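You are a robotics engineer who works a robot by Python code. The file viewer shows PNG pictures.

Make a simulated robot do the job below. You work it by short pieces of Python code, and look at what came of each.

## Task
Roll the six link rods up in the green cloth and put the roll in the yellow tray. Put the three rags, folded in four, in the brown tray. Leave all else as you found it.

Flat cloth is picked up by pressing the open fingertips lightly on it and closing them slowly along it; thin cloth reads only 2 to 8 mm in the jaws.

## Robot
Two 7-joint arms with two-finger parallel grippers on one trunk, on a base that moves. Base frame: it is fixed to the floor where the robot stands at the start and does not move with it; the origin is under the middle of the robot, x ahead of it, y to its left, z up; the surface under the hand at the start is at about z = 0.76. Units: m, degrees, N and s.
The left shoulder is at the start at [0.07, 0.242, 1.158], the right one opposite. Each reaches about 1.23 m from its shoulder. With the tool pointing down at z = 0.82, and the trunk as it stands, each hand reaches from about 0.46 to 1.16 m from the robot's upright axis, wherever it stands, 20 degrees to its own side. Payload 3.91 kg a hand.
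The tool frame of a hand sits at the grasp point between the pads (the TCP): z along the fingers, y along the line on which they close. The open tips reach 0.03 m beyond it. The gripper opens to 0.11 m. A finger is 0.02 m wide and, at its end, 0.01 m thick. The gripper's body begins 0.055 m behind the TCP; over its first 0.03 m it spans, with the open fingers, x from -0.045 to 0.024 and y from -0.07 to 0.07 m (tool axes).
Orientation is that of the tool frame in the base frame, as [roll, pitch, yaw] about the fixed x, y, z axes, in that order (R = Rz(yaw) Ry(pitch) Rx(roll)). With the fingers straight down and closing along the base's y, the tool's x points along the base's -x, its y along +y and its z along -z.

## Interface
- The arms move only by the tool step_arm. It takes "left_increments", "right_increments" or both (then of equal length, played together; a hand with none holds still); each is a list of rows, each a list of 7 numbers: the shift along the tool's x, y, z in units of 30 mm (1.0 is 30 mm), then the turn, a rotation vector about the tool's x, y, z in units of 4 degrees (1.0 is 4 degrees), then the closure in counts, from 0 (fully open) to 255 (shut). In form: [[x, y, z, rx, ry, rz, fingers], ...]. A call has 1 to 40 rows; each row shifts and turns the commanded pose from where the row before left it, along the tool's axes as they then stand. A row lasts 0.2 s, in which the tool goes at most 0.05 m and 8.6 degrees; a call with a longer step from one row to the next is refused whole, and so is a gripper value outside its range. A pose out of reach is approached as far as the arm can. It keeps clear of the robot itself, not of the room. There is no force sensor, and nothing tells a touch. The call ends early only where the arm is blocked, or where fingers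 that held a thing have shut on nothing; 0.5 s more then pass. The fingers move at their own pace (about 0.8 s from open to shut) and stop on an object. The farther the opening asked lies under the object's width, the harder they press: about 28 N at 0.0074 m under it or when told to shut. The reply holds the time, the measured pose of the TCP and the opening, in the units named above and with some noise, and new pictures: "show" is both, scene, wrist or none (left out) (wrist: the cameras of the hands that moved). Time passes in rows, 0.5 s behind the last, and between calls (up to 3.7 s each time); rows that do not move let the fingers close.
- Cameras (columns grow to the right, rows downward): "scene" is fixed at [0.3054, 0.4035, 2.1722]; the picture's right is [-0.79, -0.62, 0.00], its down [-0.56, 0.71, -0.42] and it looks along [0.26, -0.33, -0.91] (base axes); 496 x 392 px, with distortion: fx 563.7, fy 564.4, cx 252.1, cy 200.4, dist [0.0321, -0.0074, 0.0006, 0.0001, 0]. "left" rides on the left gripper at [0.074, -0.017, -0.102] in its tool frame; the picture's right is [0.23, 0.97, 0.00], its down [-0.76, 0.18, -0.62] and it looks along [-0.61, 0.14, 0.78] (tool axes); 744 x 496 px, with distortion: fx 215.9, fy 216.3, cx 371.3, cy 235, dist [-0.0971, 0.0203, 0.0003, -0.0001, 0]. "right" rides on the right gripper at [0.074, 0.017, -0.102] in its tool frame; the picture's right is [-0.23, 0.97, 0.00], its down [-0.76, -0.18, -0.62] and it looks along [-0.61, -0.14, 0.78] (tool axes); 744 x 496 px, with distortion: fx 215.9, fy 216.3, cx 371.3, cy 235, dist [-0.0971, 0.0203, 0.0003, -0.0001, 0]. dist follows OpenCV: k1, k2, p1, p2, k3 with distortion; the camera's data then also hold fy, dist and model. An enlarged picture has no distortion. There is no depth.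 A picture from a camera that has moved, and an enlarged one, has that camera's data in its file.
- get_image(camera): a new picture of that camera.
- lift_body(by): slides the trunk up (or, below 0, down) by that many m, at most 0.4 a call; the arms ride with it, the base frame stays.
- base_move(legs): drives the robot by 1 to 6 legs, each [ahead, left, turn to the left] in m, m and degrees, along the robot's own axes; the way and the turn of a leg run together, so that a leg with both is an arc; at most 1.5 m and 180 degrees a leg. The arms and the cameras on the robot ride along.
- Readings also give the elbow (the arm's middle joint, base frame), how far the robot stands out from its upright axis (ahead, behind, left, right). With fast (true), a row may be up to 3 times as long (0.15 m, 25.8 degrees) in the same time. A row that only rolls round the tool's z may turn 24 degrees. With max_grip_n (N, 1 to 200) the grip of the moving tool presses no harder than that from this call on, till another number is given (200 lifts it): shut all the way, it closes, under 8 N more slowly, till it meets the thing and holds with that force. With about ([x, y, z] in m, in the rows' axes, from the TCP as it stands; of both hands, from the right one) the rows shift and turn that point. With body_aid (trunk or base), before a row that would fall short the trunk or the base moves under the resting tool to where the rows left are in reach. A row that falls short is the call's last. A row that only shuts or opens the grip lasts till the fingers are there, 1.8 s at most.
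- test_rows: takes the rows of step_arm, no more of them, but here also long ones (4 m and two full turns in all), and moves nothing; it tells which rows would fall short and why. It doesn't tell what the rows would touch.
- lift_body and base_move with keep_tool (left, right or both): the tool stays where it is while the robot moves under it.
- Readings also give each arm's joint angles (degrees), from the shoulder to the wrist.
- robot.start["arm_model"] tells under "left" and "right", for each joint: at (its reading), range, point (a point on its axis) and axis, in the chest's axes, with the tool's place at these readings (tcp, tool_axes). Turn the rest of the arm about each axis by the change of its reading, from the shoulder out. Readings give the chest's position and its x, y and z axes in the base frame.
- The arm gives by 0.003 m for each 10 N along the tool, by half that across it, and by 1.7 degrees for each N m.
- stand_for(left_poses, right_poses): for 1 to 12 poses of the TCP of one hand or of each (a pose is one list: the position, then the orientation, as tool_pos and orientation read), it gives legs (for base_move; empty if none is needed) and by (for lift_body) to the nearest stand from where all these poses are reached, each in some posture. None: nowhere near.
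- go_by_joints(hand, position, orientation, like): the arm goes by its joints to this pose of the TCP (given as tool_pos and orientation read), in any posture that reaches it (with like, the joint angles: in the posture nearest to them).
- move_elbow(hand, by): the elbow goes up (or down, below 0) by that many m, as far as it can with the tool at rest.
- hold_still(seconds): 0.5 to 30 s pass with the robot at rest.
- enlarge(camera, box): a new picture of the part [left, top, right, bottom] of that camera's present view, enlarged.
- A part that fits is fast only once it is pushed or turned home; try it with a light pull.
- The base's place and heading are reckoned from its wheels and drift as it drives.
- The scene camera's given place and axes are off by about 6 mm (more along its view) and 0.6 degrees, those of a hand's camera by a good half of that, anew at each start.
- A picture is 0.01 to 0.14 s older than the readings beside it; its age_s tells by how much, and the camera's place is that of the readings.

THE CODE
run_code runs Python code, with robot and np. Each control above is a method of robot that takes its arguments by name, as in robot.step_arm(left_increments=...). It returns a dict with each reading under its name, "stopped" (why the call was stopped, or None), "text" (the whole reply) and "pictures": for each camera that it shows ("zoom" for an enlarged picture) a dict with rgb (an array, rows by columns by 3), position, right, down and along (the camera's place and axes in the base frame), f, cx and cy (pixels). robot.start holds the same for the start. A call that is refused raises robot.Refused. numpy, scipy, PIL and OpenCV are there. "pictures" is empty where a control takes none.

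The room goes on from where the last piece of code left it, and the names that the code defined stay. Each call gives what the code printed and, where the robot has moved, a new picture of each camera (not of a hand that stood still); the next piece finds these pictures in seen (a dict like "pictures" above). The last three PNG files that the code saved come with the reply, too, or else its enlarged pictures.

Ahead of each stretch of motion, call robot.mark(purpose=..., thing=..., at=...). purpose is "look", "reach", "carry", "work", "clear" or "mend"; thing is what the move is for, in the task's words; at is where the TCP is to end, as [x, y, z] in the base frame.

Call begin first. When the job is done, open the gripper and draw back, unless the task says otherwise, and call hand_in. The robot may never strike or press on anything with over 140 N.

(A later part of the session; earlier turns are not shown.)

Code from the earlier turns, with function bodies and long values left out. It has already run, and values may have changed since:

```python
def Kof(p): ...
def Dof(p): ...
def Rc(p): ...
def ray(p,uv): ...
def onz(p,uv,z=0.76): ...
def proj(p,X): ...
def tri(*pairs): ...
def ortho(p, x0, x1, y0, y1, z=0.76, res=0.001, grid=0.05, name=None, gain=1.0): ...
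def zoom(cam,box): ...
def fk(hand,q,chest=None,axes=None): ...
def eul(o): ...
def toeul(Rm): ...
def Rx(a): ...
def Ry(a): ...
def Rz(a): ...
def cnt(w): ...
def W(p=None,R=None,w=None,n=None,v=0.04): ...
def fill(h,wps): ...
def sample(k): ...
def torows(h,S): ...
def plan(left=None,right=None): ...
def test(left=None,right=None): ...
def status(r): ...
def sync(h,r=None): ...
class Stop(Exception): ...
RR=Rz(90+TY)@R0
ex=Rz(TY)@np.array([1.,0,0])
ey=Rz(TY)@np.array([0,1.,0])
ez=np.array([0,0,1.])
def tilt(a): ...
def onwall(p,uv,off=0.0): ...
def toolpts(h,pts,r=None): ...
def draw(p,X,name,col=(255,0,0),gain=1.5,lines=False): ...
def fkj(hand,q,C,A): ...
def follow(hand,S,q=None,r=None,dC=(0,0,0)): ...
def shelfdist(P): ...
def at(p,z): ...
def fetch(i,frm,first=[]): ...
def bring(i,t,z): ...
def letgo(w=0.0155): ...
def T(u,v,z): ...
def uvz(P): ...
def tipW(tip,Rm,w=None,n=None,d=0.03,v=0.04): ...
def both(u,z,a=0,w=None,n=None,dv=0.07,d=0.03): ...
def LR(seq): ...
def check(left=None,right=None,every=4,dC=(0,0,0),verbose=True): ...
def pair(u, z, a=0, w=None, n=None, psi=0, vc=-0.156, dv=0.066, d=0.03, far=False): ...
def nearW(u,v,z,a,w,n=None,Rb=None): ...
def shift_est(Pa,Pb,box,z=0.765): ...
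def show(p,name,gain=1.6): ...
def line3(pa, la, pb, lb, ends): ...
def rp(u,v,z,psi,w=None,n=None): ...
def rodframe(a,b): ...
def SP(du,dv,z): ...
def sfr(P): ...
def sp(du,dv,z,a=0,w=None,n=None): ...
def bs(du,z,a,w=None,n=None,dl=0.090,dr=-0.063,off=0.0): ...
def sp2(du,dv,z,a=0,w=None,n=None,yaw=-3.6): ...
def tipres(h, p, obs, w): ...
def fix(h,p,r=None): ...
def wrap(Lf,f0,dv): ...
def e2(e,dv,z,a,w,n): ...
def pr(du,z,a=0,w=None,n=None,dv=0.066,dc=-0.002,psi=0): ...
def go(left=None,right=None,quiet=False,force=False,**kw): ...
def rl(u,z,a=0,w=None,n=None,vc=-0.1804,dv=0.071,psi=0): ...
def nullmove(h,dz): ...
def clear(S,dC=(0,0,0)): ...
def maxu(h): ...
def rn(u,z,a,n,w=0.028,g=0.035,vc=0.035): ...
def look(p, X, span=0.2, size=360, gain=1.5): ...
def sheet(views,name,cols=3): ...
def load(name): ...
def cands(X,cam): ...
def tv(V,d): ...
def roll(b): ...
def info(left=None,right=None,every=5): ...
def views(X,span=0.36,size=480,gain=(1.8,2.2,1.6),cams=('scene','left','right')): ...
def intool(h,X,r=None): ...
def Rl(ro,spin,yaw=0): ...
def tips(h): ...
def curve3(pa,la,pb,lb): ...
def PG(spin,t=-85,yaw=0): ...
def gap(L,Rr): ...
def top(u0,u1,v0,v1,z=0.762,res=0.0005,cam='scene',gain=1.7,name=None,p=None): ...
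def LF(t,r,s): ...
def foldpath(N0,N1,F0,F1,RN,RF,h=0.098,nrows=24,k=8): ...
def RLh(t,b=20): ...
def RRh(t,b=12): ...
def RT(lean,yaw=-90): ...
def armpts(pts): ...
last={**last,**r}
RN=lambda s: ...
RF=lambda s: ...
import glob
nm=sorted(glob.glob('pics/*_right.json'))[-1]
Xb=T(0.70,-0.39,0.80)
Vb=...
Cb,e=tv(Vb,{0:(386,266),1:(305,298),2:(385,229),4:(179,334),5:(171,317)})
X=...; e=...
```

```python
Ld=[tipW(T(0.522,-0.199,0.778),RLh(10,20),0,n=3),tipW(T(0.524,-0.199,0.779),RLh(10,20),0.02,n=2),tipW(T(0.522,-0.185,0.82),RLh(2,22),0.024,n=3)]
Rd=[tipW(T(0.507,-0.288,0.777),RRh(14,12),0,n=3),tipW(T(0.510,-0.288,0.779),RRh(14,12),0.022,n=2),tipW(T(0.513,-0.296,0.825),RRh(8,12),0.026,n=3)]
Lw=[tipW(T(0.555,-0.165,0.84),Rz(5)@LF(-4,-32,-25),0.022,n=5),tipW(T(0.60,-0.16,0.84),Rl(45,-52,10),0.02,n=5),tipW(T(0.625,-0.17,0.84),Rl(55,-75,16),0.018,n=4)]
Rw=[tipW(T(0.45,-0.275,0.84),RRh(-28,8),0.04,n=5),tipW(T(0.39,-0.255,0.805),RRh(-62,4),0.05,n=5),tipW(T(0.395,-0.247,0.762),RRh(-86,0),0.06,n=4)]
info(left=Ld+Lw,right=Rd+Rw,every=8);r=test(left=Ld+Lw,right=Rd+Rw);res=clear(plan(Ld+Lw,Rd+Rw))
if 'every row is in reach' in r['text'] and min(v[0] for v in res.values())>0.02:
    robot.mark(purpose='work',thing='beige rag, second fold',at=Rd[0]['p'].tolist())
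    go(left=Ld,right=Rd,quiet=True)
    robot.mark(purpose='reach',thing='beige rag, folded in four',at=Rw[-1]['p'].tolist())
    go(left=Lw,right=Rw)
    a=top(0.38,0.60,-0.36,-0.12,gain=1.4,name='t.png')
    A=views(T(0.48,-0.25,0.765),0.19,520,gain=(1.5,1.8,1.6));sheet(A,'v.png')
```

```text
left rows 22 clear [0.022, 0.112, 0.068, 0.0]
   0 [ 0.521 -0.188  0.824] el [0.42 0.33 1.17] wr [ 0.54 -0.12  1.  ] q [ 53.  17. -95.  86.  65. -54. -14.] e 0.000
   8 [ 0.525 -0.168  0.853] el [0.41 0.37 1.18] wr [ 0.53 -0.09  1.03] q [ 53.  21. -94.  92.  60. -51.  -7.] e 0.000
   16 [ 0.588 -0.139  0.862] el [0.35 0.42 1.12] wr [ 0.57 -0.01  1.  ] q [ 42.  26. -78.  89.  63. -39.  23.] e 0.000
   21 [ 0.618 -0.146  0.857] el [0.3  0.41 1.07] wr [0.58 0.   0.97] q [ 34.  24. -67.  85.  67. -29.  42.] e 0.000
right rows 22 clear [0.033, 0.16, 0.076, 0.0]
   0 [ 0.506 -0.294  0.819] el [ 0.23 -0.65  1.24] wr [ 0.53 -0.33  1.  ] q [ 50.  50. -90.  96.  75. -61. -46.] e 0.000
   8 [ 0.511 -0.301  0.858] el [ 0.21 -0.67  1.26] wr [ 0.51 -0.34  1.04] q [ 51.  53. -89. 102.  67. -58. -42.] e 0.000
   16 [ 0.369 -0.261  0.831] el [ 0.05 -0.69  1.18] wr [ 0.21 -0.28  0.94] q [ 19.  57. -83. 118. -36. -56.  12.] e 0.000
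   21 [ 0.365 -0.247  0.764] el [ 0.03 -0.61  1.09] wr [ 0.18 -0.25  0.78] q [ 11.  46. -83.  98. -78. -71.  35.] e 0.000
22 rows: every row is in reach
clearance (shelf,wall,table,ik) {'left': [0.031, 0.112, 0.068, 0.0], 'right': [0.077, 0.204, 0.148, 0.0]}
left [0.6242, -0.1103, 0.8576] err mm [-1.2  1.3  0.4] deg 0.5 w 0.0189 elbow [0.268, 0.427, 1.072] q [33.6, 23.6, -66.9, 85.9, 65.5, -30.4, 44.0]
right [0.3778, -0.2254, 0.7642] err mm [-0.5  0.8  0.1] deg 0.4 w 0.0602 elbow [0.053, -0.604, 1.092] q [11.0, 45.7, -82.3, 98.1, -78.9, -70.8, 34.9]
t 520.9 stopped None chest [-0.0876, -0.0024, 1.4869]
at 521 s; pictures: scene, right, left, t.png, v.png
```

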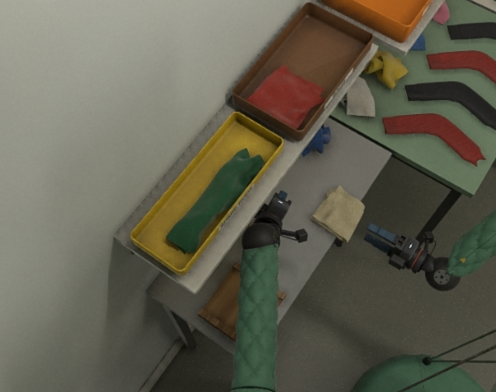

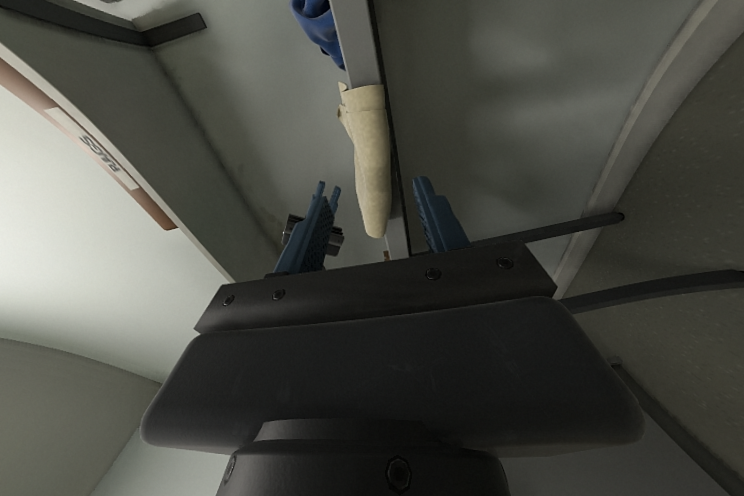

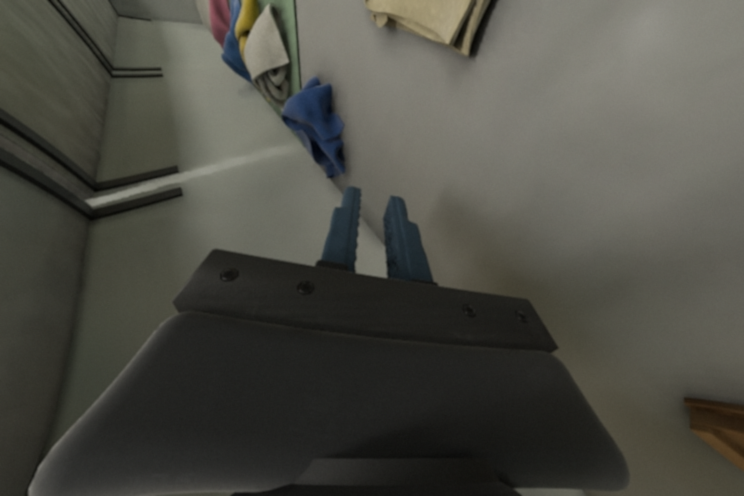

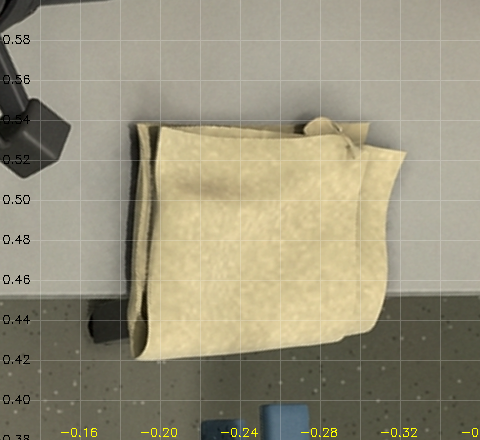

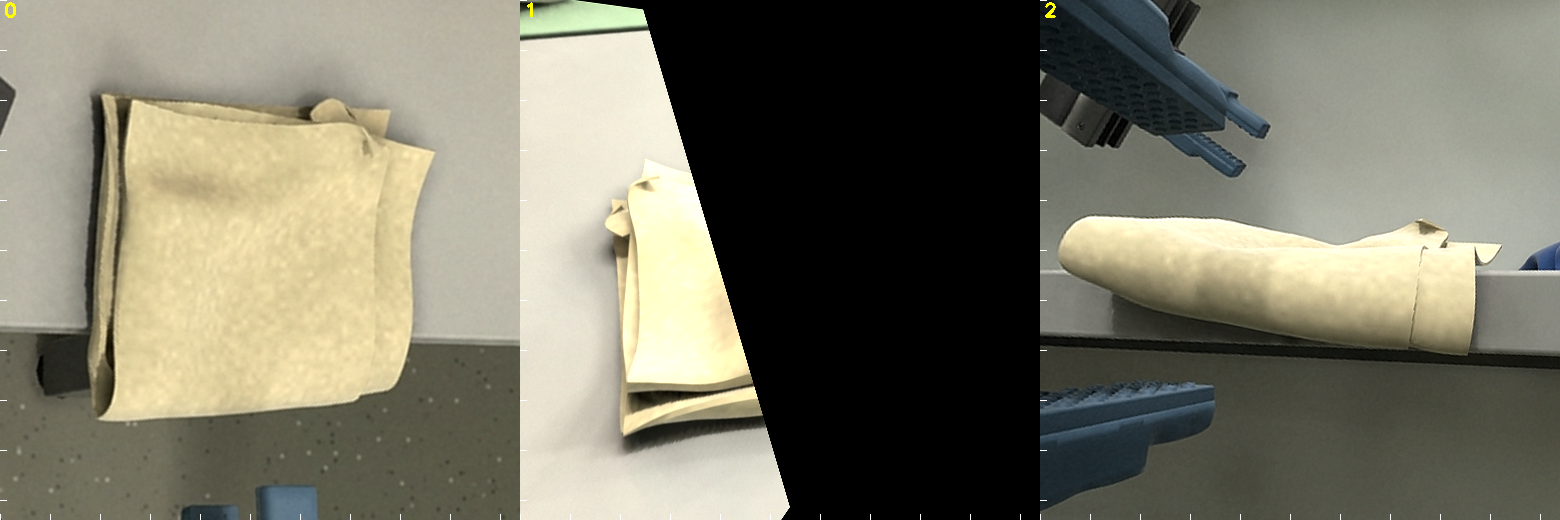

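```python
Rp=RRh(-87,0);g=T(0.449,-0.25,0.7625)
robot.mark(purpose='reach',thing='beige rag, folded in four',at=(g-0.03*Rp[:,2]).tolist())
go(right=[tipW(T(0.42,-0.249,0.757),Rp,0.06,n=2),tipW(g-ez*0.007,Rp,0.056,n=2),tipW(g,Rp,0.0,n=5),tipW(g,Rp,0.0,n=2)],max_grip_n=25)
Rc1=[tipW(T(0.448,-0.255,0.80),RRh(-80,0),0,n=3),tipW(T(0.46,-0.30,0.91),RRh(-62,0),0,n=5),tipW(T(0.48,-0.345,1.04),RRh(-48,0),0,n=5),tipW(T(0.492,-0.38,1.18),RT(38,-8),0,n=5),tipW(T(0.52,-0.395,1.32),RT(30,-30),0,n=6),tipW(T(0.62,-0.41,1.335),RT(22,-68),0,n=6),tipW(T(0.678,-0.422,1.288),RT(20,-90),0,n=5)]
info(right=Rc1,every=5);r=test(right=Rc1);res=clear(plan(None,Rc1))
if last['right_width']>0.003 and 'every row is in reach' in r['text'] and res['right'][0]>0.02:
    robot.mark(purpose='carry',thing='beige rag, to the brown tray',at=Rc1[-1]['p'].tolist())
    go(right=Rc1)
    A=views(T(0.678,-0.41,1.21),0.24,520,gain=(1.3,2.0,1.6));sheet(A,'v.png')
```

```text
clearance (shelf,wall,table,ik) {'right': [0.349, 0.408, 9.0, 0.0]}
left [0.6244, -0.1105, 0.8576] err mm [-1.   1.1  0.4] deg 0.5 w 0.0189 elbow [0.268, 0.427, 1.072] q [33.6, 23.6, -66.8, 86.0, 65.4, -30.4, 44.1]
right [0.4322, -0.2254, 0.764] err mm [-0.1  0.8 -0.1] deg 0.4 w 0.0104 elbow [0.08, -0.593, 1.088] q [14.4, 44.1, -81.5, 94.9, -77.7, -68.5, 36.1]
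t 524.2 stopped None chest [-0.0872, -0.0025, 1.4866]
right rows 35 clear [0.088, 0.048, 0.361, 0.0]
   0 [ 0.419 -0.251  0.775] el [ 0.05 -0.61  1.09] wr [ 0.23 -0.25  0.79] q [ 15.  45. -81.  97. -74. -66.  34.] e 0.000
   5 [ 0.425 -0.279  0.872] el [ 0.05 -0.68  1.17] wr [ 0.25 -0.28  0.94] q [ 18.  56. -78. 115. -48. -60.  16.] e 0.000
   10 [ 0.448 -0.328  1.004] el [ 0.06 -0.74  1.28] wr [ 0.3  -0.33  1.12] q [ 30.  68. -76. 130. -12. -59.  -2.] e 0.000
   15 [ 0.467 -0.368  1.148] el [ 0.06 -0.77  1.37] wr [ 0.34 -0.36  1.29] q [ 44.  75. -70. 138.  24. -67. -15.] e 0.000
   20 [ 0.487 -0.383  1.291] el [ 0.1  -0.76  1.4 ] wr [ 0.39 -0.35  1.45] q [ 58.  72. -61. 138.  50. -89. -13.] e 0.000
   25 [ 0.536 -0.391  1.355] el [ 0.19 -0.73  1.39] wr [ 0.47 -0.33  1.52] q [  66.   63.  -57.  128.   60. -109.    3.] e 0.000
   30 [ 0.63  -0.402  1.36 ] el [ 0.27 -0.69  1.42] wr [ 0.61 -0.34  1.54] q [  77.   55.  -68.  110.   67. -114.   26.] e 0.000
   34 [ 0.678 -0.412  1.316] el [ 0.3  -0.66  1.41] wr [ 0.68 -0.35  1.49] q [  76.   51.  -70.  100.   67. -114.   39.] e 0.000
35 rows: every row is in reach
clearance (shelf,wall,table,ik) {'right': [0.088, 0.048, 0.361, 0.0]}
left [0.6247, -0.1106, 0.8575] err mm [-0.7  1.   0.3] deg 0.5 w 0.0189 elbow [0.267, 0.429, 1.07] q [33.5, 23.9, -66.7, 86.7, 64.7, -30.5, 44.7]
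right [0.6981, -0.3714, 1.3164] err mm [-1.8  1.9  0.2] deg 0.2 w 0.0034 elbow [0.325, -0.655, 1.477] q [88.0, 53.2, -85.4, 102.4, 74.4, -106.9, 43.3]
t 532.5 stopped None chest [-0.0829, -0.0034, 1.485]
at 533 s; pictures: scene, right, v.png
```

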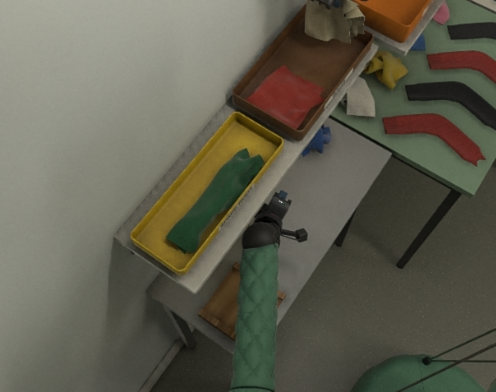

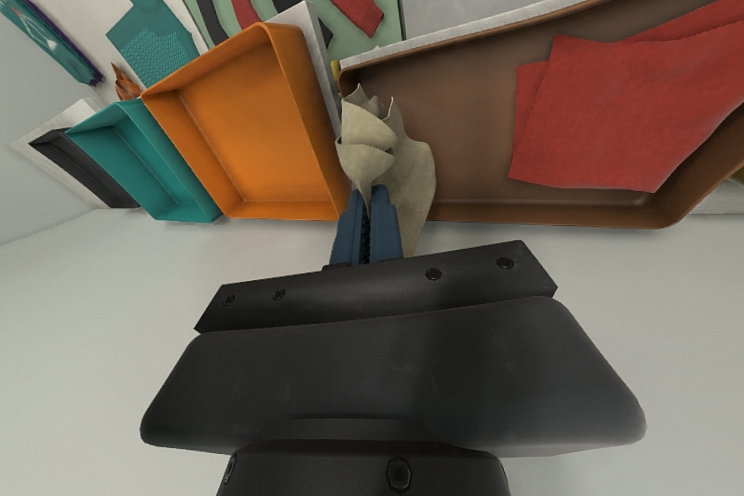

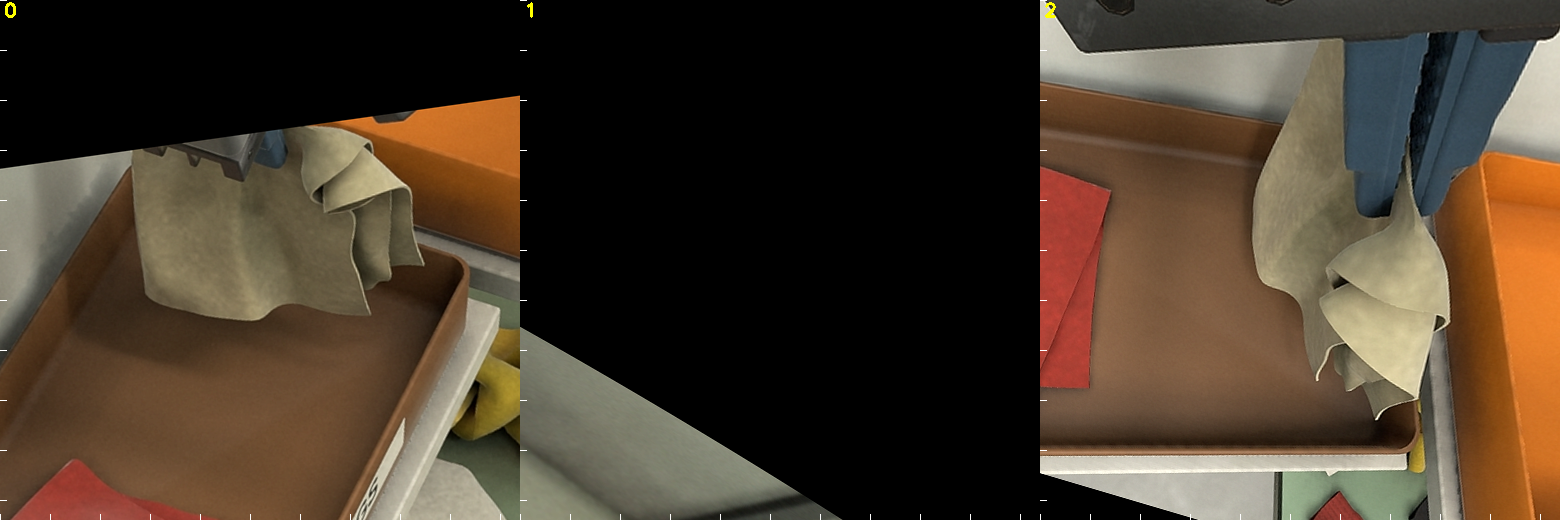

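```python
for d in [{0:(370,315),2:(277,380)},{0:(424,265),2:(338,419)},{0:(146,294),2:(213,250)},{0:(146,294),2:(222,283)},{0:(255,320),2:(222,283)}]:
    X,e=tv(A,d);print(uvz(X).round(4),e)
print(uvz(tips('right')))
```

```text
[ 0.6285 -0.4274  1.1759] [0.6, 0.6]
[ 0.6101 -0.449   1.1977] [1.3, 1.3]
[ 0.7138 -0.3942  1.1731] [17.1, 17.1]
[ 0.7044 -0.3967  1.173 ] [26.1, 26.1]
[ 0.6746 -0.3973  1.1825] [0.3, 0.3]
[ 0.6764 -0.4201  1.2882]
at 533 s; pictures: none, as the robot has not moved
```

```python
lay=[(-0.431,1.271,22,2),(-0.395,1.26,24,3),(-0.355,1.235,26,3),(-0.325,1.203,28,3)]
Rc3=[tipW(T(0.683,v,z),RT(le),0,n=n) for v,z,le,n in lay]
r=test(right=Rc3)
robot.mark(purpose='carry',thing='beige rag, lay it in the brown tray',at=Rc3[-1]['p'].tolist())
go(right=Rc3)
A=views(T(0.678,-0.37,1.17),0.20,780,gain=(1.3,2.0,1.6),cams=('scene','right'));sheet(A,'v.png',2)
```

```text
11 rows: every row is in reach
clearance (shelf,wall,table,ik) {'right': [0.055, 0.043, 0.485, 0.0]}
left [0.6247, -0.1104, 0.8576] err mm [-0.7  1.2  0.4] deg 0.5 w 0.0189 elbow [0.266, 0.428, 1.071] q [33.4, 23.7, -66.6, 86.6, 64.6, -30.5, 44.6]
right [0.6975, -0.2706, 1.2299] err mm [-1.8  1.7  0.4] deg 0.3 w 0.0034 elbow [0.393, -0.585, 1.479] q [89.5, 42.8, -98.1, 102.0, 71.4, -104.7, 55.2]
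t 535.3 stopped None chest [-0.0823, -0.002, 1.487]
at 535 s; pictures: scene, right, v.png
```

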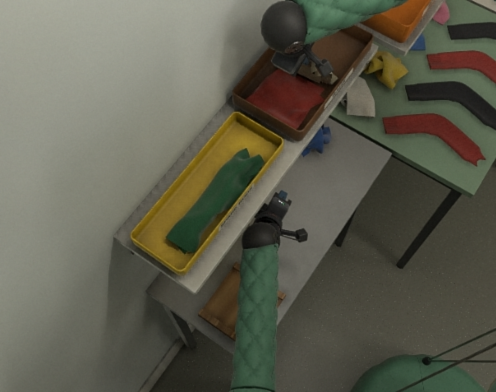

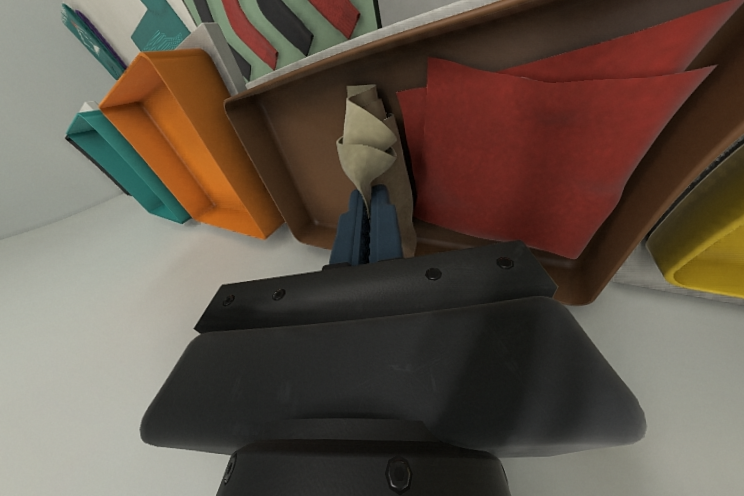

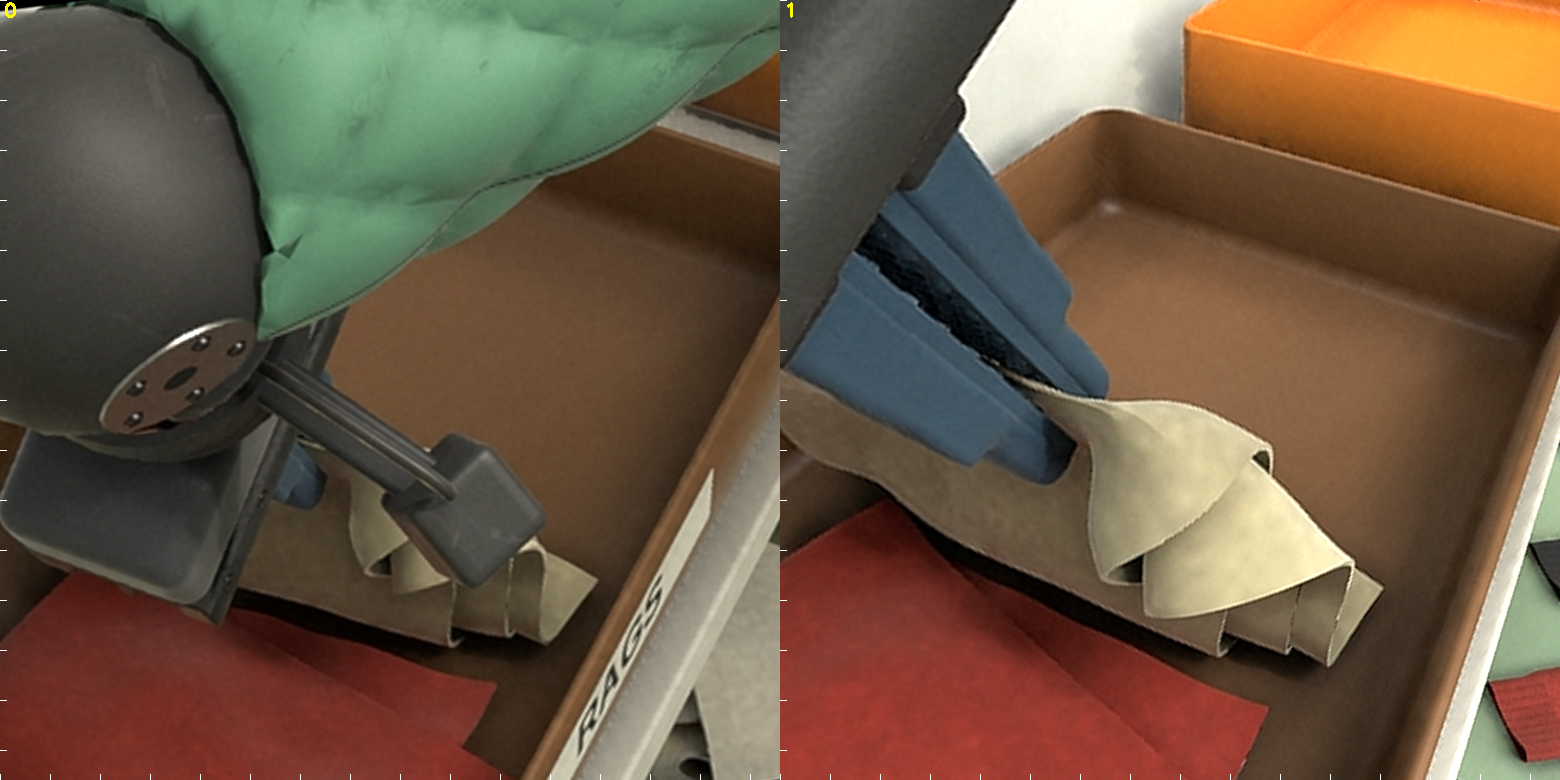

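```python
lay=[(-0.295,1.19,31,2),(-0.268,1.176,34,3)]
Rc3=[tipW(T(0.684,v,z),RT(le),0,n=n) for v,z,le,n in lay]
r=test(right=Rc3)
go(right=Rc3)
A=views(T(0.678,-0.32,1.165),0.20,780,gain=(1.3,2.0,1.8),cams=('scene','right'));sheet(A,'v.png',2)
```

```text
5 rows: every row is in reach
clearance (shelf,wall,table,ik) {'right': [0.017, 0.042, 0.447, 0.0]}
left [0.6246, -0.1102, 0.8575] err mm [-0.8  1.4  0.3] deg 0.5 w 0.0189 elbow [0.267, 0.428, 1.069] q [33.4, 23.8, -66.6, 86.8, 64.4, -30.7, 44.9]
right [0.6946, -0.2102, 1.2] err mm [-2.4  2.5 -0.9] deg 0.4 w 0.0034 elbow [0.438, -0.52, 1.505] q [93.9, 34.3, -108.2, 100.0, 73.8, -103.9, 62.0]
t 537.4 stopped None chest [-0.0823, -0.0013, 1.4847]
at 537 s; pictures: scene, right, v.png
```

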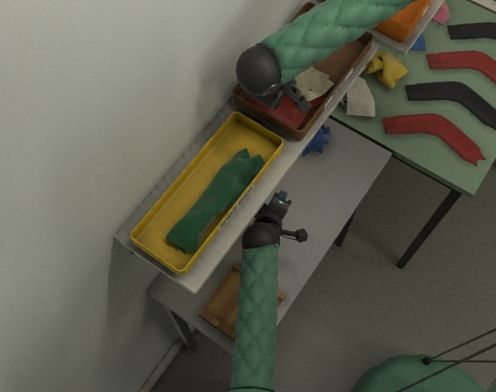

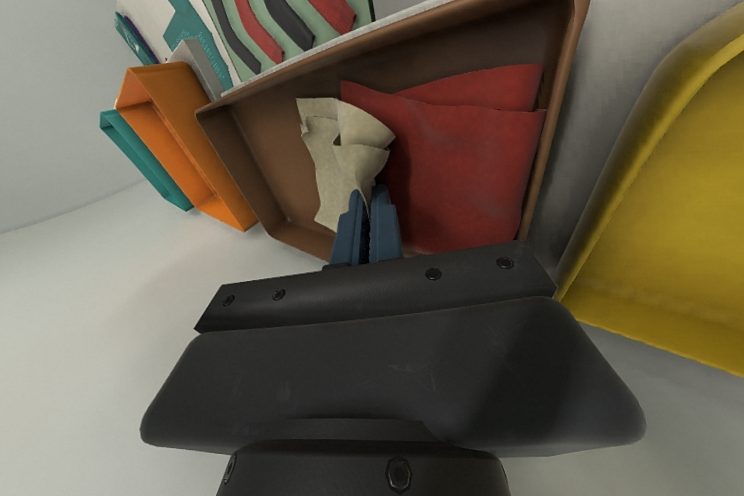

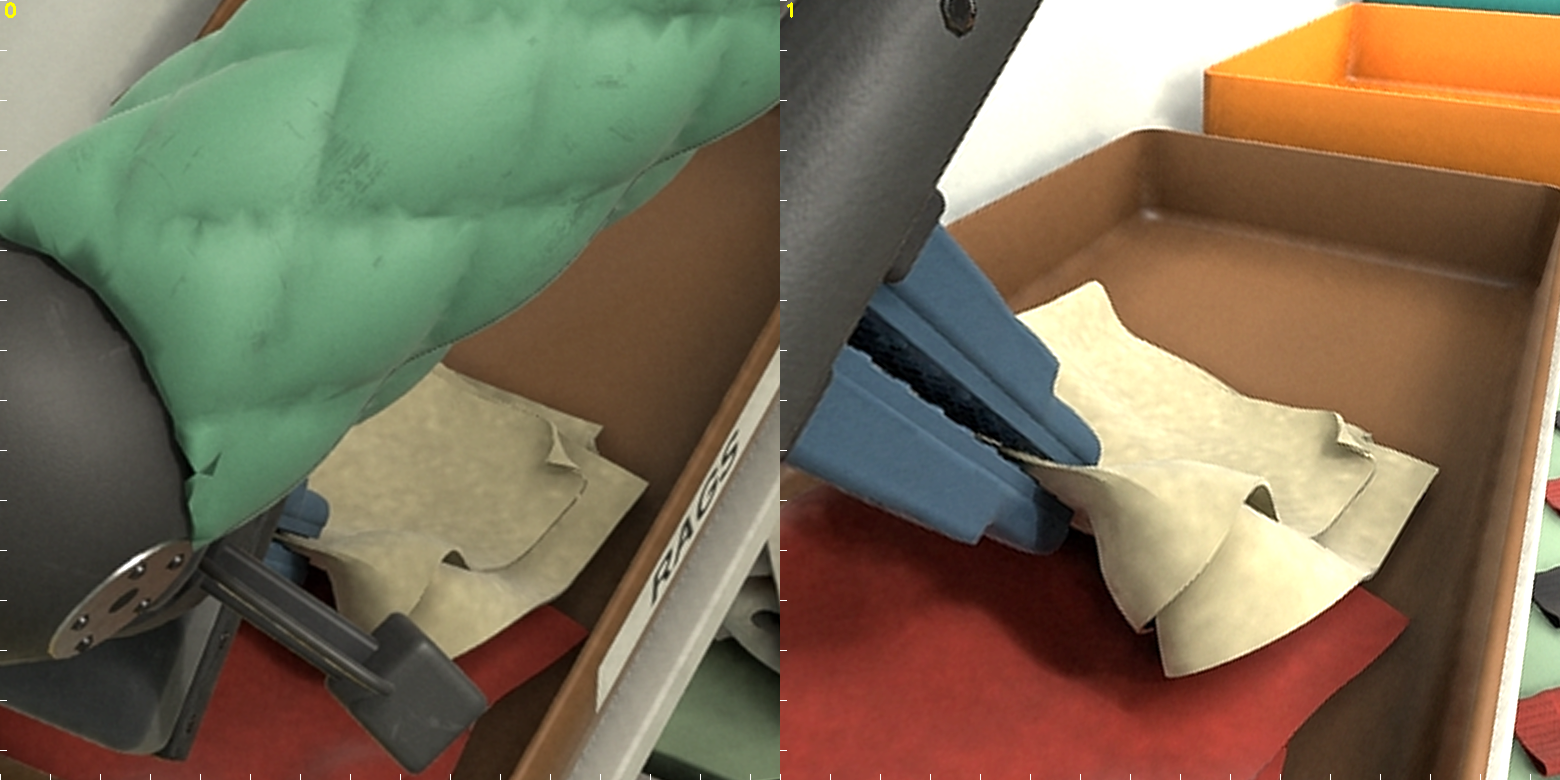

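```python
Rq=RT(34);up=Rq[:,1]*np.sign(Rq[2,1]);t0=T(0.684,-0.266,1.175)
seq=[tipW(t0+up*0.009,Rq,0.026,n=3),tipW(t0+up*0.009+ey*0.026+ez*0.016,RT(31),0.03,n=3),tipW(T(0.665,-0.235,1.245),RT(22,-82),0.032,n=3),tipW(T(0.55,-0.28,1.255),RT(15,-50),0.034,n=5),tipW(T(0.44,-0.335,1.17),RT(8,-18),0.036,n=5)]
info(right=seq,every=6);r=test(right=seq)
robot.mark(purpose='clear',thing='beige rag, in the brown tray',at=seq[-1]['p'].tolist())
go(right=seq,force=False)
top(0.56,0.79,-0.50,-0.12,z=1.16,name='t.png',gain=1.3);
A=views(T(0.678,-0.29,1.165),0.22,780,gain=(1.3,2.0,1.8),cams=('scene','right'));sheet(A,'v.png',2)
```

```text
right rows 19 clear [0.019, 0.042, 0.448, 0.0]
   0 [ 0.684 -0.255  1.201] el [ 0.41 -0.55  1.5 ] wr [ 0.68 -0.15  1.36] q [  94.   34. -108.   98.   74. -103.   61.] e 0.000
   6 [ 0.681 -0.228  1.238] el [ 0.41 -0.55  1.51] wr [ 0.68 -0.14  1.41] q [  95.   35. -105.  100.   77. -102.   59.] e 0.000
   12 [ 0.57  -0.262  1.283] el [ 0.31 -0.66  1.53] wr [ 0.54 -0.22  1.47] q [  98.   50. -101.  121.   78.  -92.   34.] e 0.000
   18 [ 0.436 -0.334  1.2  ] el [ 0.16 -0.75  1.48] wr [ 0.41 -0.33  1.39] q [  93.   69. -106.  136.   72.  -79.   -7.] e 0.000
19 rows: every row is in reach
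clearance (shelf,wall,table,ik) {'right': [0.019, 0.042, 0.448, 0.0]}
left [0.6246, -0.1104, 0.8575] err mm [-0.8  1.2  0.3] deg 0.5 w 0.0189 elbow [0.267, 0.428, 1.071] q [33.5, 23.7, -66.7, 86.3, 65.3, -30.5, 44.1]
right [0.4527, -0.307, 1.2] err mm [-1.3  1.8  0.3] deg 0.4 w 0.0364 elbow [0.196, -0.736, 1.488] q [92.8, 69.2, -106.5, 136.6, 71.5, -78.9, -5.7]
t 542.7 stopped None chest [-0.0853, -0.0038, 1.4866]
at 543 s; pictures: scene, right, t.png, v.png
```

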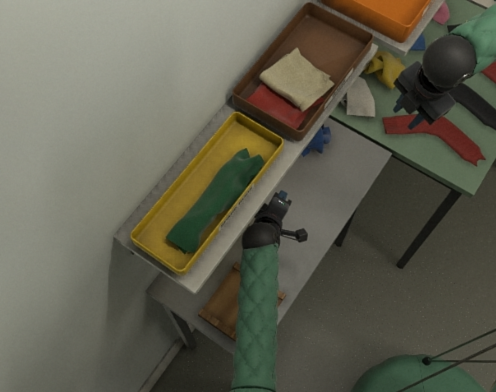

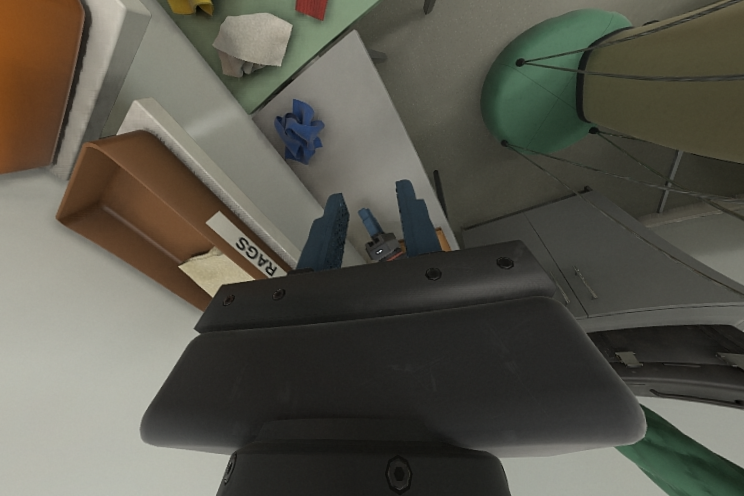

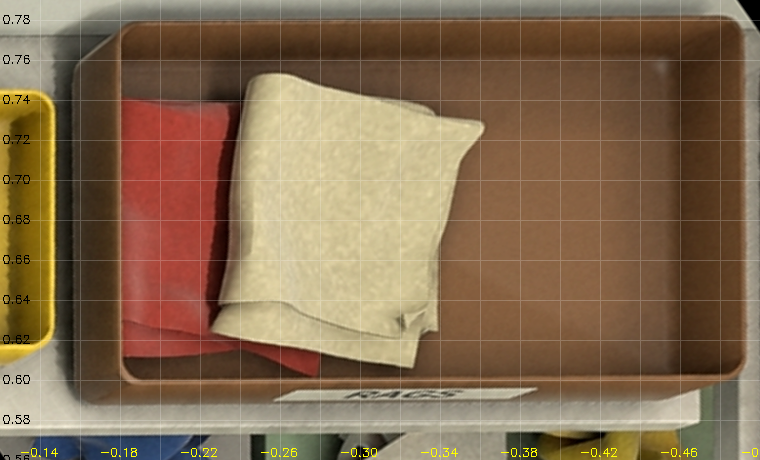

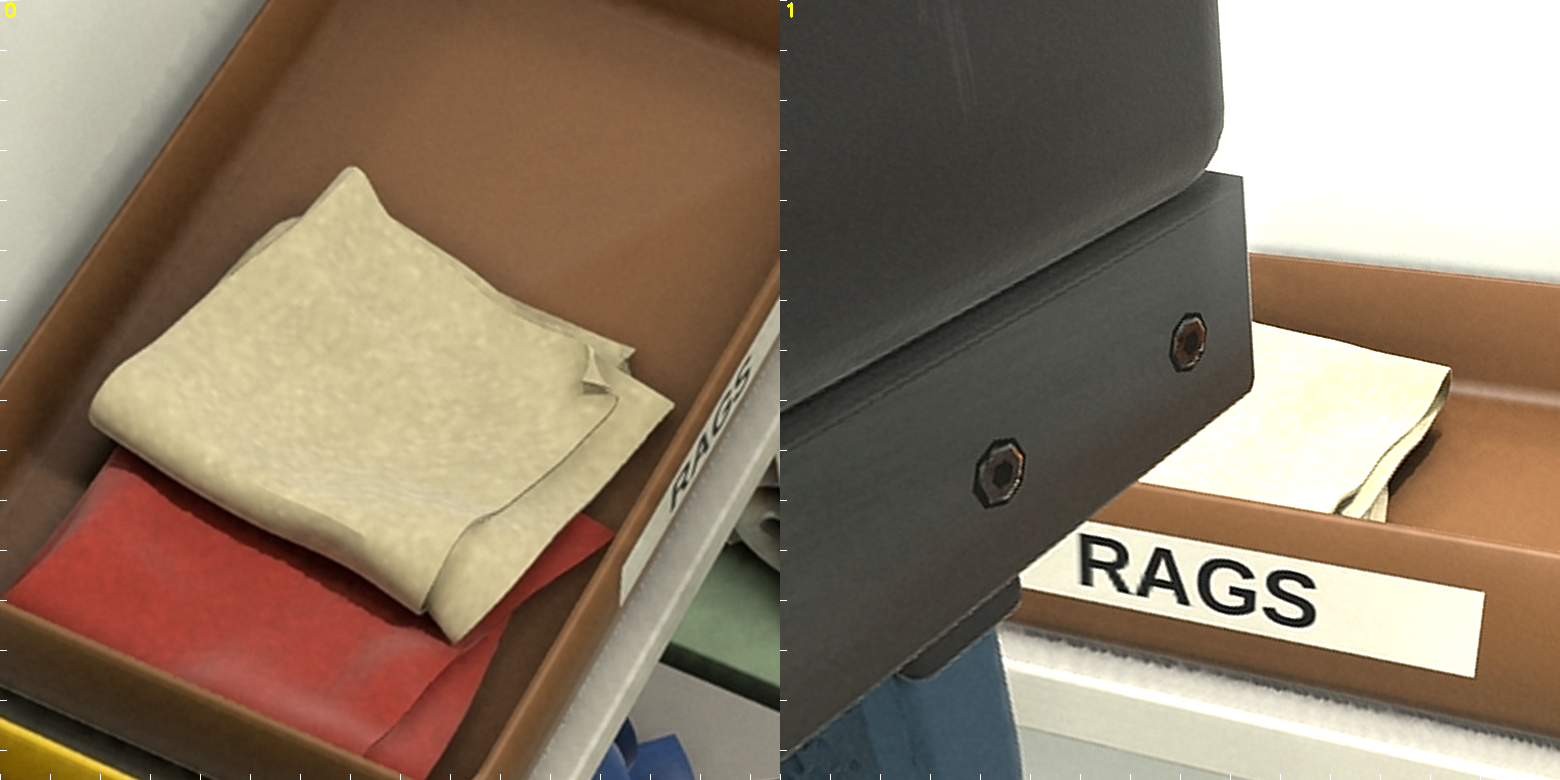

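```python
Rb=Rl(62,-90,18)
G=T(0.692,-0.381,0.799)
pre=G-Rb[:,2]*0.04+ez*0.002
L=[tipW(T(0.66,-0.28,0.835),Rl(60,-85,17),0.018,n=7),tipW(pre,Rb,0.018,n=7)]
Rr=[tipW(T(0.385,-0.36,1.07),roll(35)@Rz(-8)@RR,0.036,n=7),tipW(T(0.37,-0.345,0.97),roll(72)@RR,0.036,n=7)]
info(left=L,right=Rr,every=6);r=test(left=L,right=Rr);res=clear(plan(L,Rr))
if 'every row is in reach' in r['text'] and min(v[0] for v in res.values())>0.02:
    robot.mark(purpose='reach',thing='blue rag, raised corner',at=L[-1]['p'].tolist())
    go(left=L,right=Rr)
    A=views(G,0.09,780,gain=(2.4,3.2,3.0),cams=('left','right'));sheet(A,'v.png',2)
```

```text
left rows 14 clear [0.097, 0.065, 0.038, 0.0]
   0 [ 0.624 -0.165  0.857] el [0.3  0.39 1.07] wr [ 0.58 -0.01  0.96] q [ 34.  21. -67.  83.  68. -29.  42.] e 0.000
   6 [ 0.652 -0.255  0.85 ] el [0.31 0.29 1.06] wr [ 0.6  -0.1   0.95] q [ 35.  11. -65.  72.  72. -26.  44.] e 0.000
   12 [ 0.671 -0.315  0.837] el [0.32 0.22 1.06] wr [ 0.62 -0.16  0.93] q [ 36.   4. -64.  62.  77. -24.  40.] e 0.000
   13 [ 0.673 -0.322  0.834] el [0.32 0.21 1.06] wr [ 0.62 -0.16  0.92] q [ 36.   3. -63.  60.  78. -24.  39.] e 0.000
right rows 14 clear [0.088, 0.277, 0.36, 0.0]
   0 [ 0.426 -0.343  1.185] el [ 0.13 -0.76  1.48] wr [ 0.4  -0.35  1.37] q [  91.   72. -107.  135.   74.  -73.  -11.] e 0.000
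   6 [ 0.385 -0.377  1.095] el [ 0.04 -0.78  1.45] wr [ 0.38 -0.49  1.25] q [  81.   82. -110.  126.  104.  -47.  -56.] e 0.000
   12 [ 0.37  -0.375  0.996] el [ 0.06 -0.77  1.4 ] wr [ 0.37 -0.55  1.07] q [  60.   77. -107.  110.  159.  -44. -121.] e 0.000
   13 [ 0.37  -0.374  0.979] el [ 0.05 -0.77  1.36] wr [ 0.37 -0.55  1.04] q [  41.   75.  -87.  107.  159.  -49. -124.] e 0.000
14 rows: every row is in reach
clearance (shelf,wall,table,ik) {'left': [0.097, 0.065, 0.038, 0.0], 'right': [0.088, 0.277, 0.36, 0.0]}
left [0.6894, -0.2825, 0.8328] err mm [-0.4  1.7 -1.1] deg 0.5 w 0.0189 elbow [0.298, 0.24, 1.054] q [35.0, 3.4, -62.8, 62.3, 74.3, -23.8, 42.5]
right [0.3891, -0.352, 0.9783] err mm [-1.2  0.3 -1. ] deg 0.2 w 0.0364 elbow [0.098, -0.759, 1.379] q [51.6, 75.9, -99.5, 108.0, 163.3, -47.4, -128.3]
t 546.0 stopped None chest [-0.0853, -0.008, 1.487]
at 546 s; pictures: scene, right, left, v.png
```

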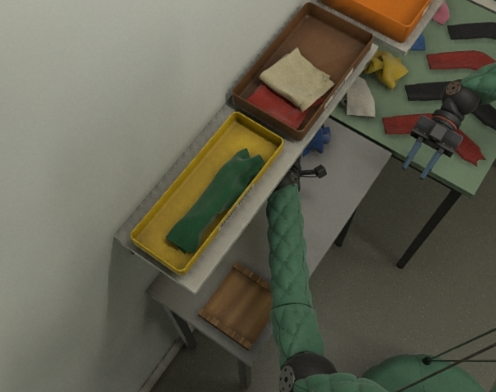

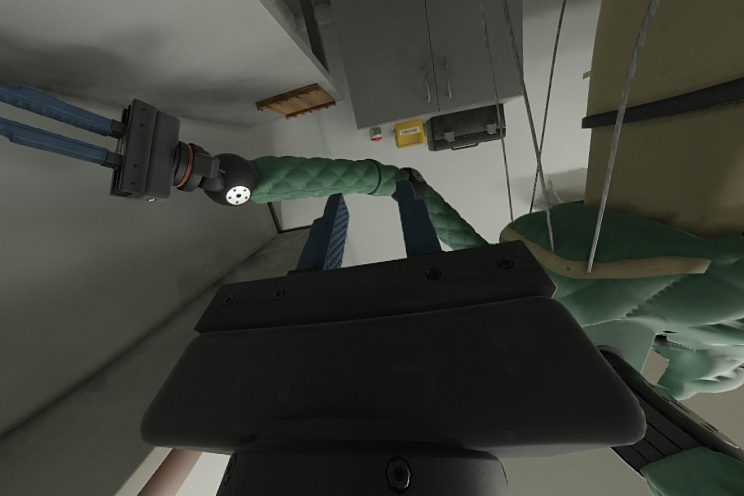

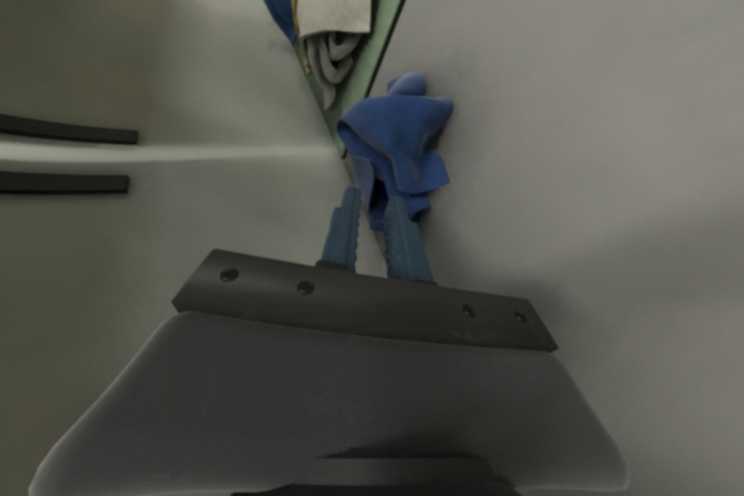

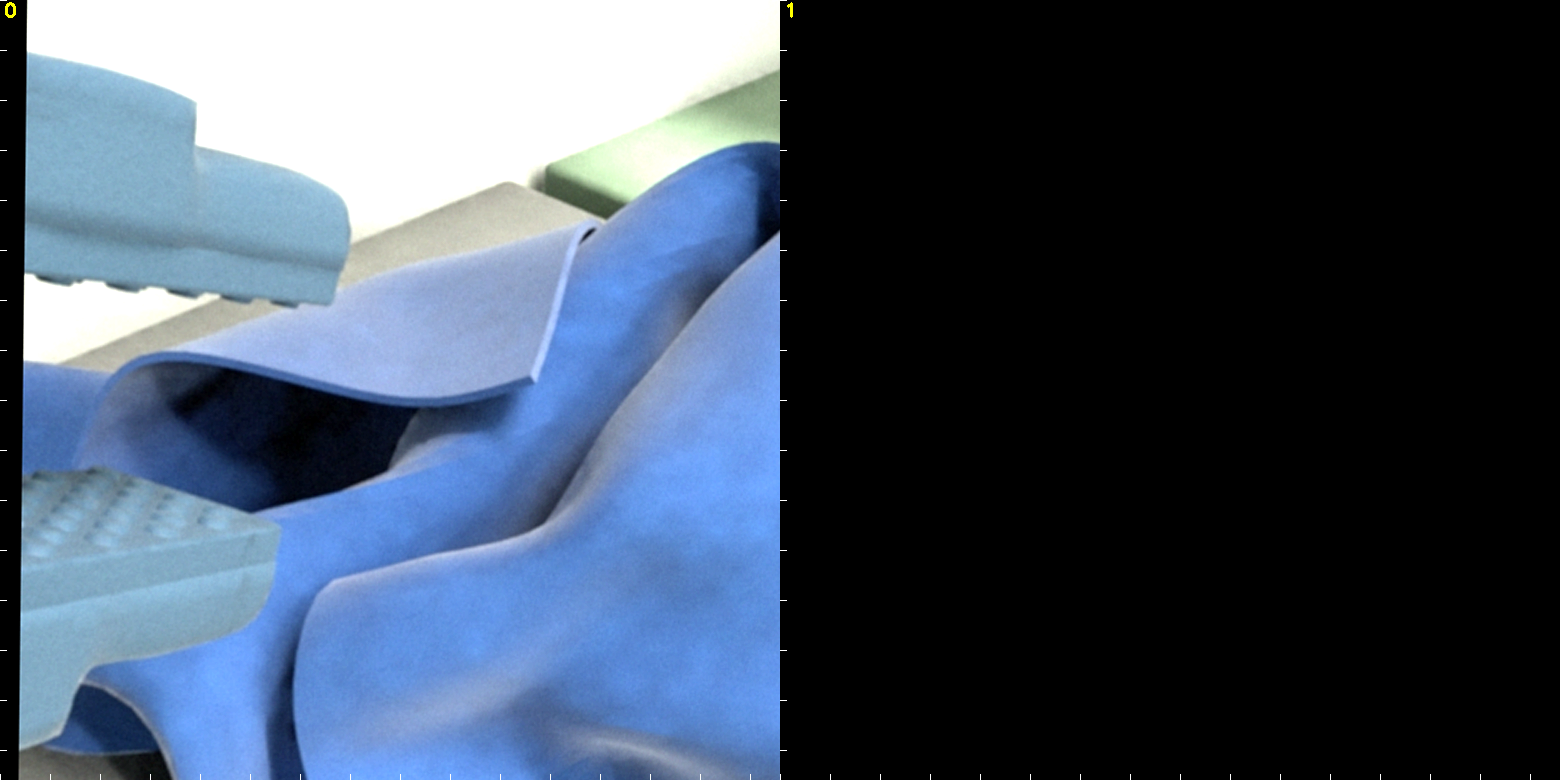

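```python
X,e=tri((A[0],(534,381)),(Vb[0],(386,266)),(Vb[4],(179,334)),(Vb[5],(171,317)),(Vb[2],(385,229)));print('corner',uvz(X).round(4),e,intool('left',X).round(4))
edgeA=[(534,381),(480,395),(430,402),(380,398),(320,383),(250,365),(180,353),(130,362)]
for nm,pv,ln in (('568r',Vb[4],[(179,334),(174,305),(171,280),(163,245),(151,213)]),('610l',Vb[0],[(386,266),(340,292),(290,308),(220,316),(160,328),(115,348)])):
    print(nm)
    for X,e in curve3(A[0],edgeA[1:-1],pv,ln): print(uvz(X).round(4),e,intool('left',X).round(4))
print('far edge')
for X,e in curve3(A[0],[(548,335),(563,280)],Vb[4],[(179,334),(210,322),(250,305),(288,291)]): print(uvz(X).round(4),e,intool('left',X).round(4))
```

```text
corner [ 0.6744 -0.3838  0.8069] [0.0012, 0.002, 0.0017, 0.0021, 0.0023] [ 0.0181 -0.0059  0.0657]
568r
[ 0.6776 -0.3807  0.8048] 0.0 [ 0.0141 -0.0031  0.0649]
[ 0.6829 -0.3784  0.8026] 0.0 [ 0.0083 -0.0009  0.0656]
[ 0.6885 -0.3761  0.8015] 0.0 [0.0023 0.0001 0.0657]
[ 0.6951 -0.373   0.8019] 0.0 [-0.0049  0.0002  0.0648]
[ 0.7025 -0.369   0.8028] 0.0 [-0.0132  0.0001  0.063 ]
[ 0.71   -0.365   0.8022] 0.0006 [-0.0216  0.0013  0.062 ]
610l
[ 0.6821 -0.3856  0.8007] 0.0 [ 0.0113 -0.0024  0.0722]
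[ 0.688  -0.3835  0.7981] 0.0 [ 0.0051 -0.0001  0.0734]
[ 0.6931 -0.3805  0.7976] 0.0 [-0.0007  0.0009  0.0725]
[ 0.6999 -0.3772  0.7981] 0.0 [-0.0082  0.0009  0.0714]
[ 0.7069 -0.3725  0.7995] 0.0 [-0.0163  0.0008  0.0687]
[ 0.7139 -0.3676  0.8001] 0.0 [-0.0245  0.0013  0.0662]
far edge
[ 0.6765 -0.3901  0.8091] 0.0 [ 0.0182 -0.0109  0.0705]
[ 0.6805 -0.3974  0.8112] 0.0005 [ 0.0166 -0.0167  0.0767]
at 546 s; pictures: none, as the robot has not moved
```

```python
E=T(0.6925,-0.3775,0.8005);dfl=0.33*ex-0.93*ey+0.16*ez
Rb2=Rl(65,-90,19)
L=[tipW(E-dfl*0.006+ez*0.002,Rb2,0.018,n=4),tipW(E+dfl*0.017+ez*0.002,Rb2,0.018,n=3),tipW(E+dfl*0.017+ez*0.002,Rb2,0,n=3),tipW(E+dfl*0.017+ez*0.002,Rb2,0,n=2)]
robot.mark(purpose='reach',thing='blue rag, raised corner',at=L[-1]['p'].tolist())
go(left=L,max_grip_n=25)
A=views(E,0.09,780,gain=(2.4,3.2,3.0),cams=('left',));sheet(A,'v.png',1)
```

```text
clearance (shelf,wall,table,ik) {'left': [0.124, 0.051, 0.014, 0.0]}
left [0.7082, -0.3267, 0.8167] err mm [-0.5  1.9 -1.2] deg 0.7 w 0.0019 elbow [0.3, 0.174, 1.06] q [35.3, -3.8, -59.4, 51.1, 86.6, -21.8, 25.6]
right [0.3889, -0.3513, 0.9789] err mm [-1.4  1.  -0.4] deg 0.3 w 0.0364 elbow [0.098, -0.759, 1.379] q [51.7, 75.9, -99.6, 108.2, 163.2, -47.2, -128.1]
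t 549.3 stopped None chest [-0.0857, -0.0082, 1.487]
at 549 s; pictures: scene, left, v.png
```

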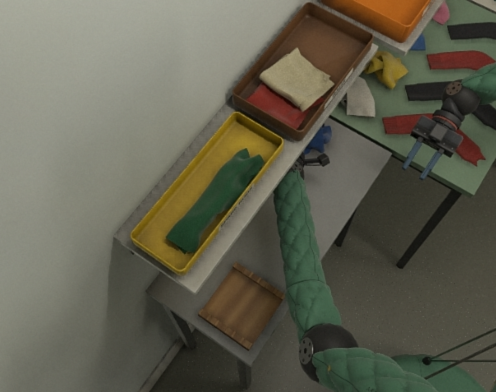

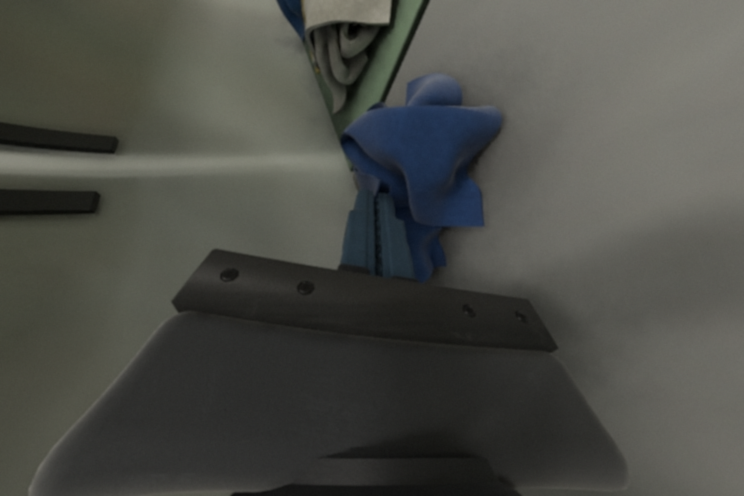

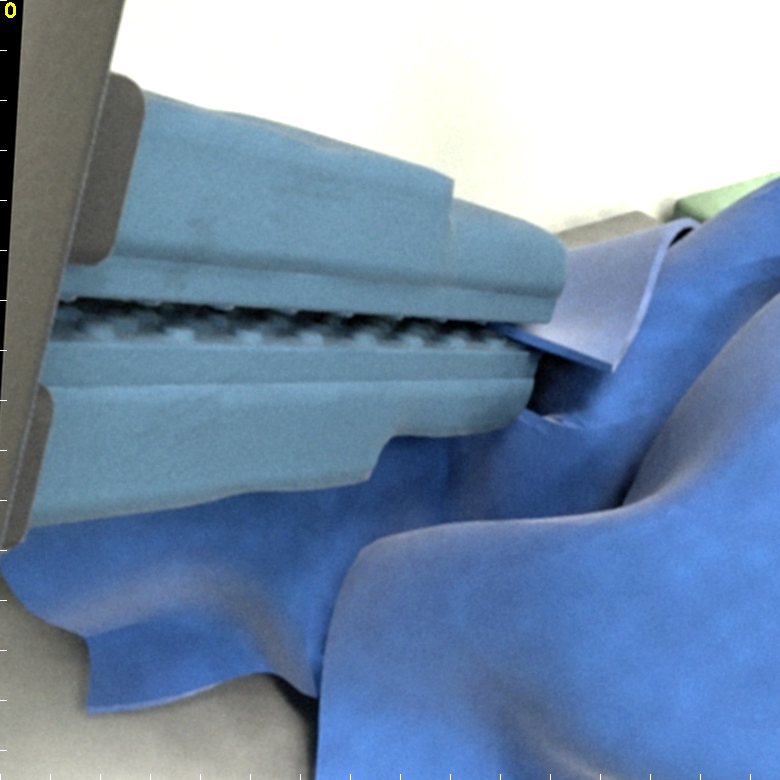

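```python
L=[tipW(T(0.69,-0.385,0.835),Rl(64,-88,19),0,n=3),tipW(T(0.645,-0.34,0.90),Rl(62,-75,18),0,n=4),tipW(T(0.54,-0.25,0.985),Rl(54,-52,14),0,n=6),tipW(T(0.43,-0.16,1.10),Rl(34,-24,6),0,n=7),tipW(T(0.385,-0.11,1.18),Rl(14,0,0),0,n=7)]
info(left=L,every=5);r=test(left=L);res=clear(plan(L,None))
if 'every row is in reach' in r['text'] and res['left'][0]>0.02:
    robot.mark(purpose='carry',thing='blue rag, lift it to hang',at=L[-1]['p'].tolist())
    go(left=L);robot.hold_still(seconds=1.5)
    V=views(T(0.385,-0.12,1.0),0.42,520,gain=(1.8,2.4,2.0)); sheet(V,'v.png')
```

```text
left rows 27 clear [0.011, 0.052, 0.026, 0.0]
   0 [ 0.688 -0.366  0.826] el [0.31 0.15 1.06] wr [ 0.63 -0.2   0.91] q [ 36.  -4. -59.  51.  87. -22.  24.] e 0.000
   5 [ 0.65  -0.328  0.897] el [0.33 0.25 1.07] wr [ 0.6  -0.17  0.98] q [ 37.   7. -67.  72.  64. -24.  48.] e 0.000
   10 [ 0.569 -0.255  0.972] el [0.33 0.36 1.09] wr [ 0.53 -0.1   1.08] q [ 38.  19. -70.  95.  50. -36.  50.] e 0.000
   15 [ 0.483 -0.187  1.056] el [0.36 0.44 1.16] wr [ 0.46 -0.05  1.19] q [ 46.  28. -76. 114.  51. -50.  43.] e 0.000
   20 [ 0.42  -0.136  1.139] el [0.42 0.46 1.25] wr [ 0.41 -0.04  1.3 ] q [ 59.  31. -82. 126.  59. -67.  31.] e 0.000
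   25 [ 0.388 -0.106  1.199] el [0.46 0.44 1.33] wr [ 0.39 -0.05  1.38] q [ 70.  30. -85. 131.  70. -80.  17.] e 0.000
   26 [ 0.385 -0.103  1.209] el [0.47 0.43 1.35] wr [ 0.39 -0.06  1.39] q [ 73.  29. -86. 131.  72. -83.  14.] e 0.000
27 rows: every row is in reach
at 549 s; pictures: scene
```

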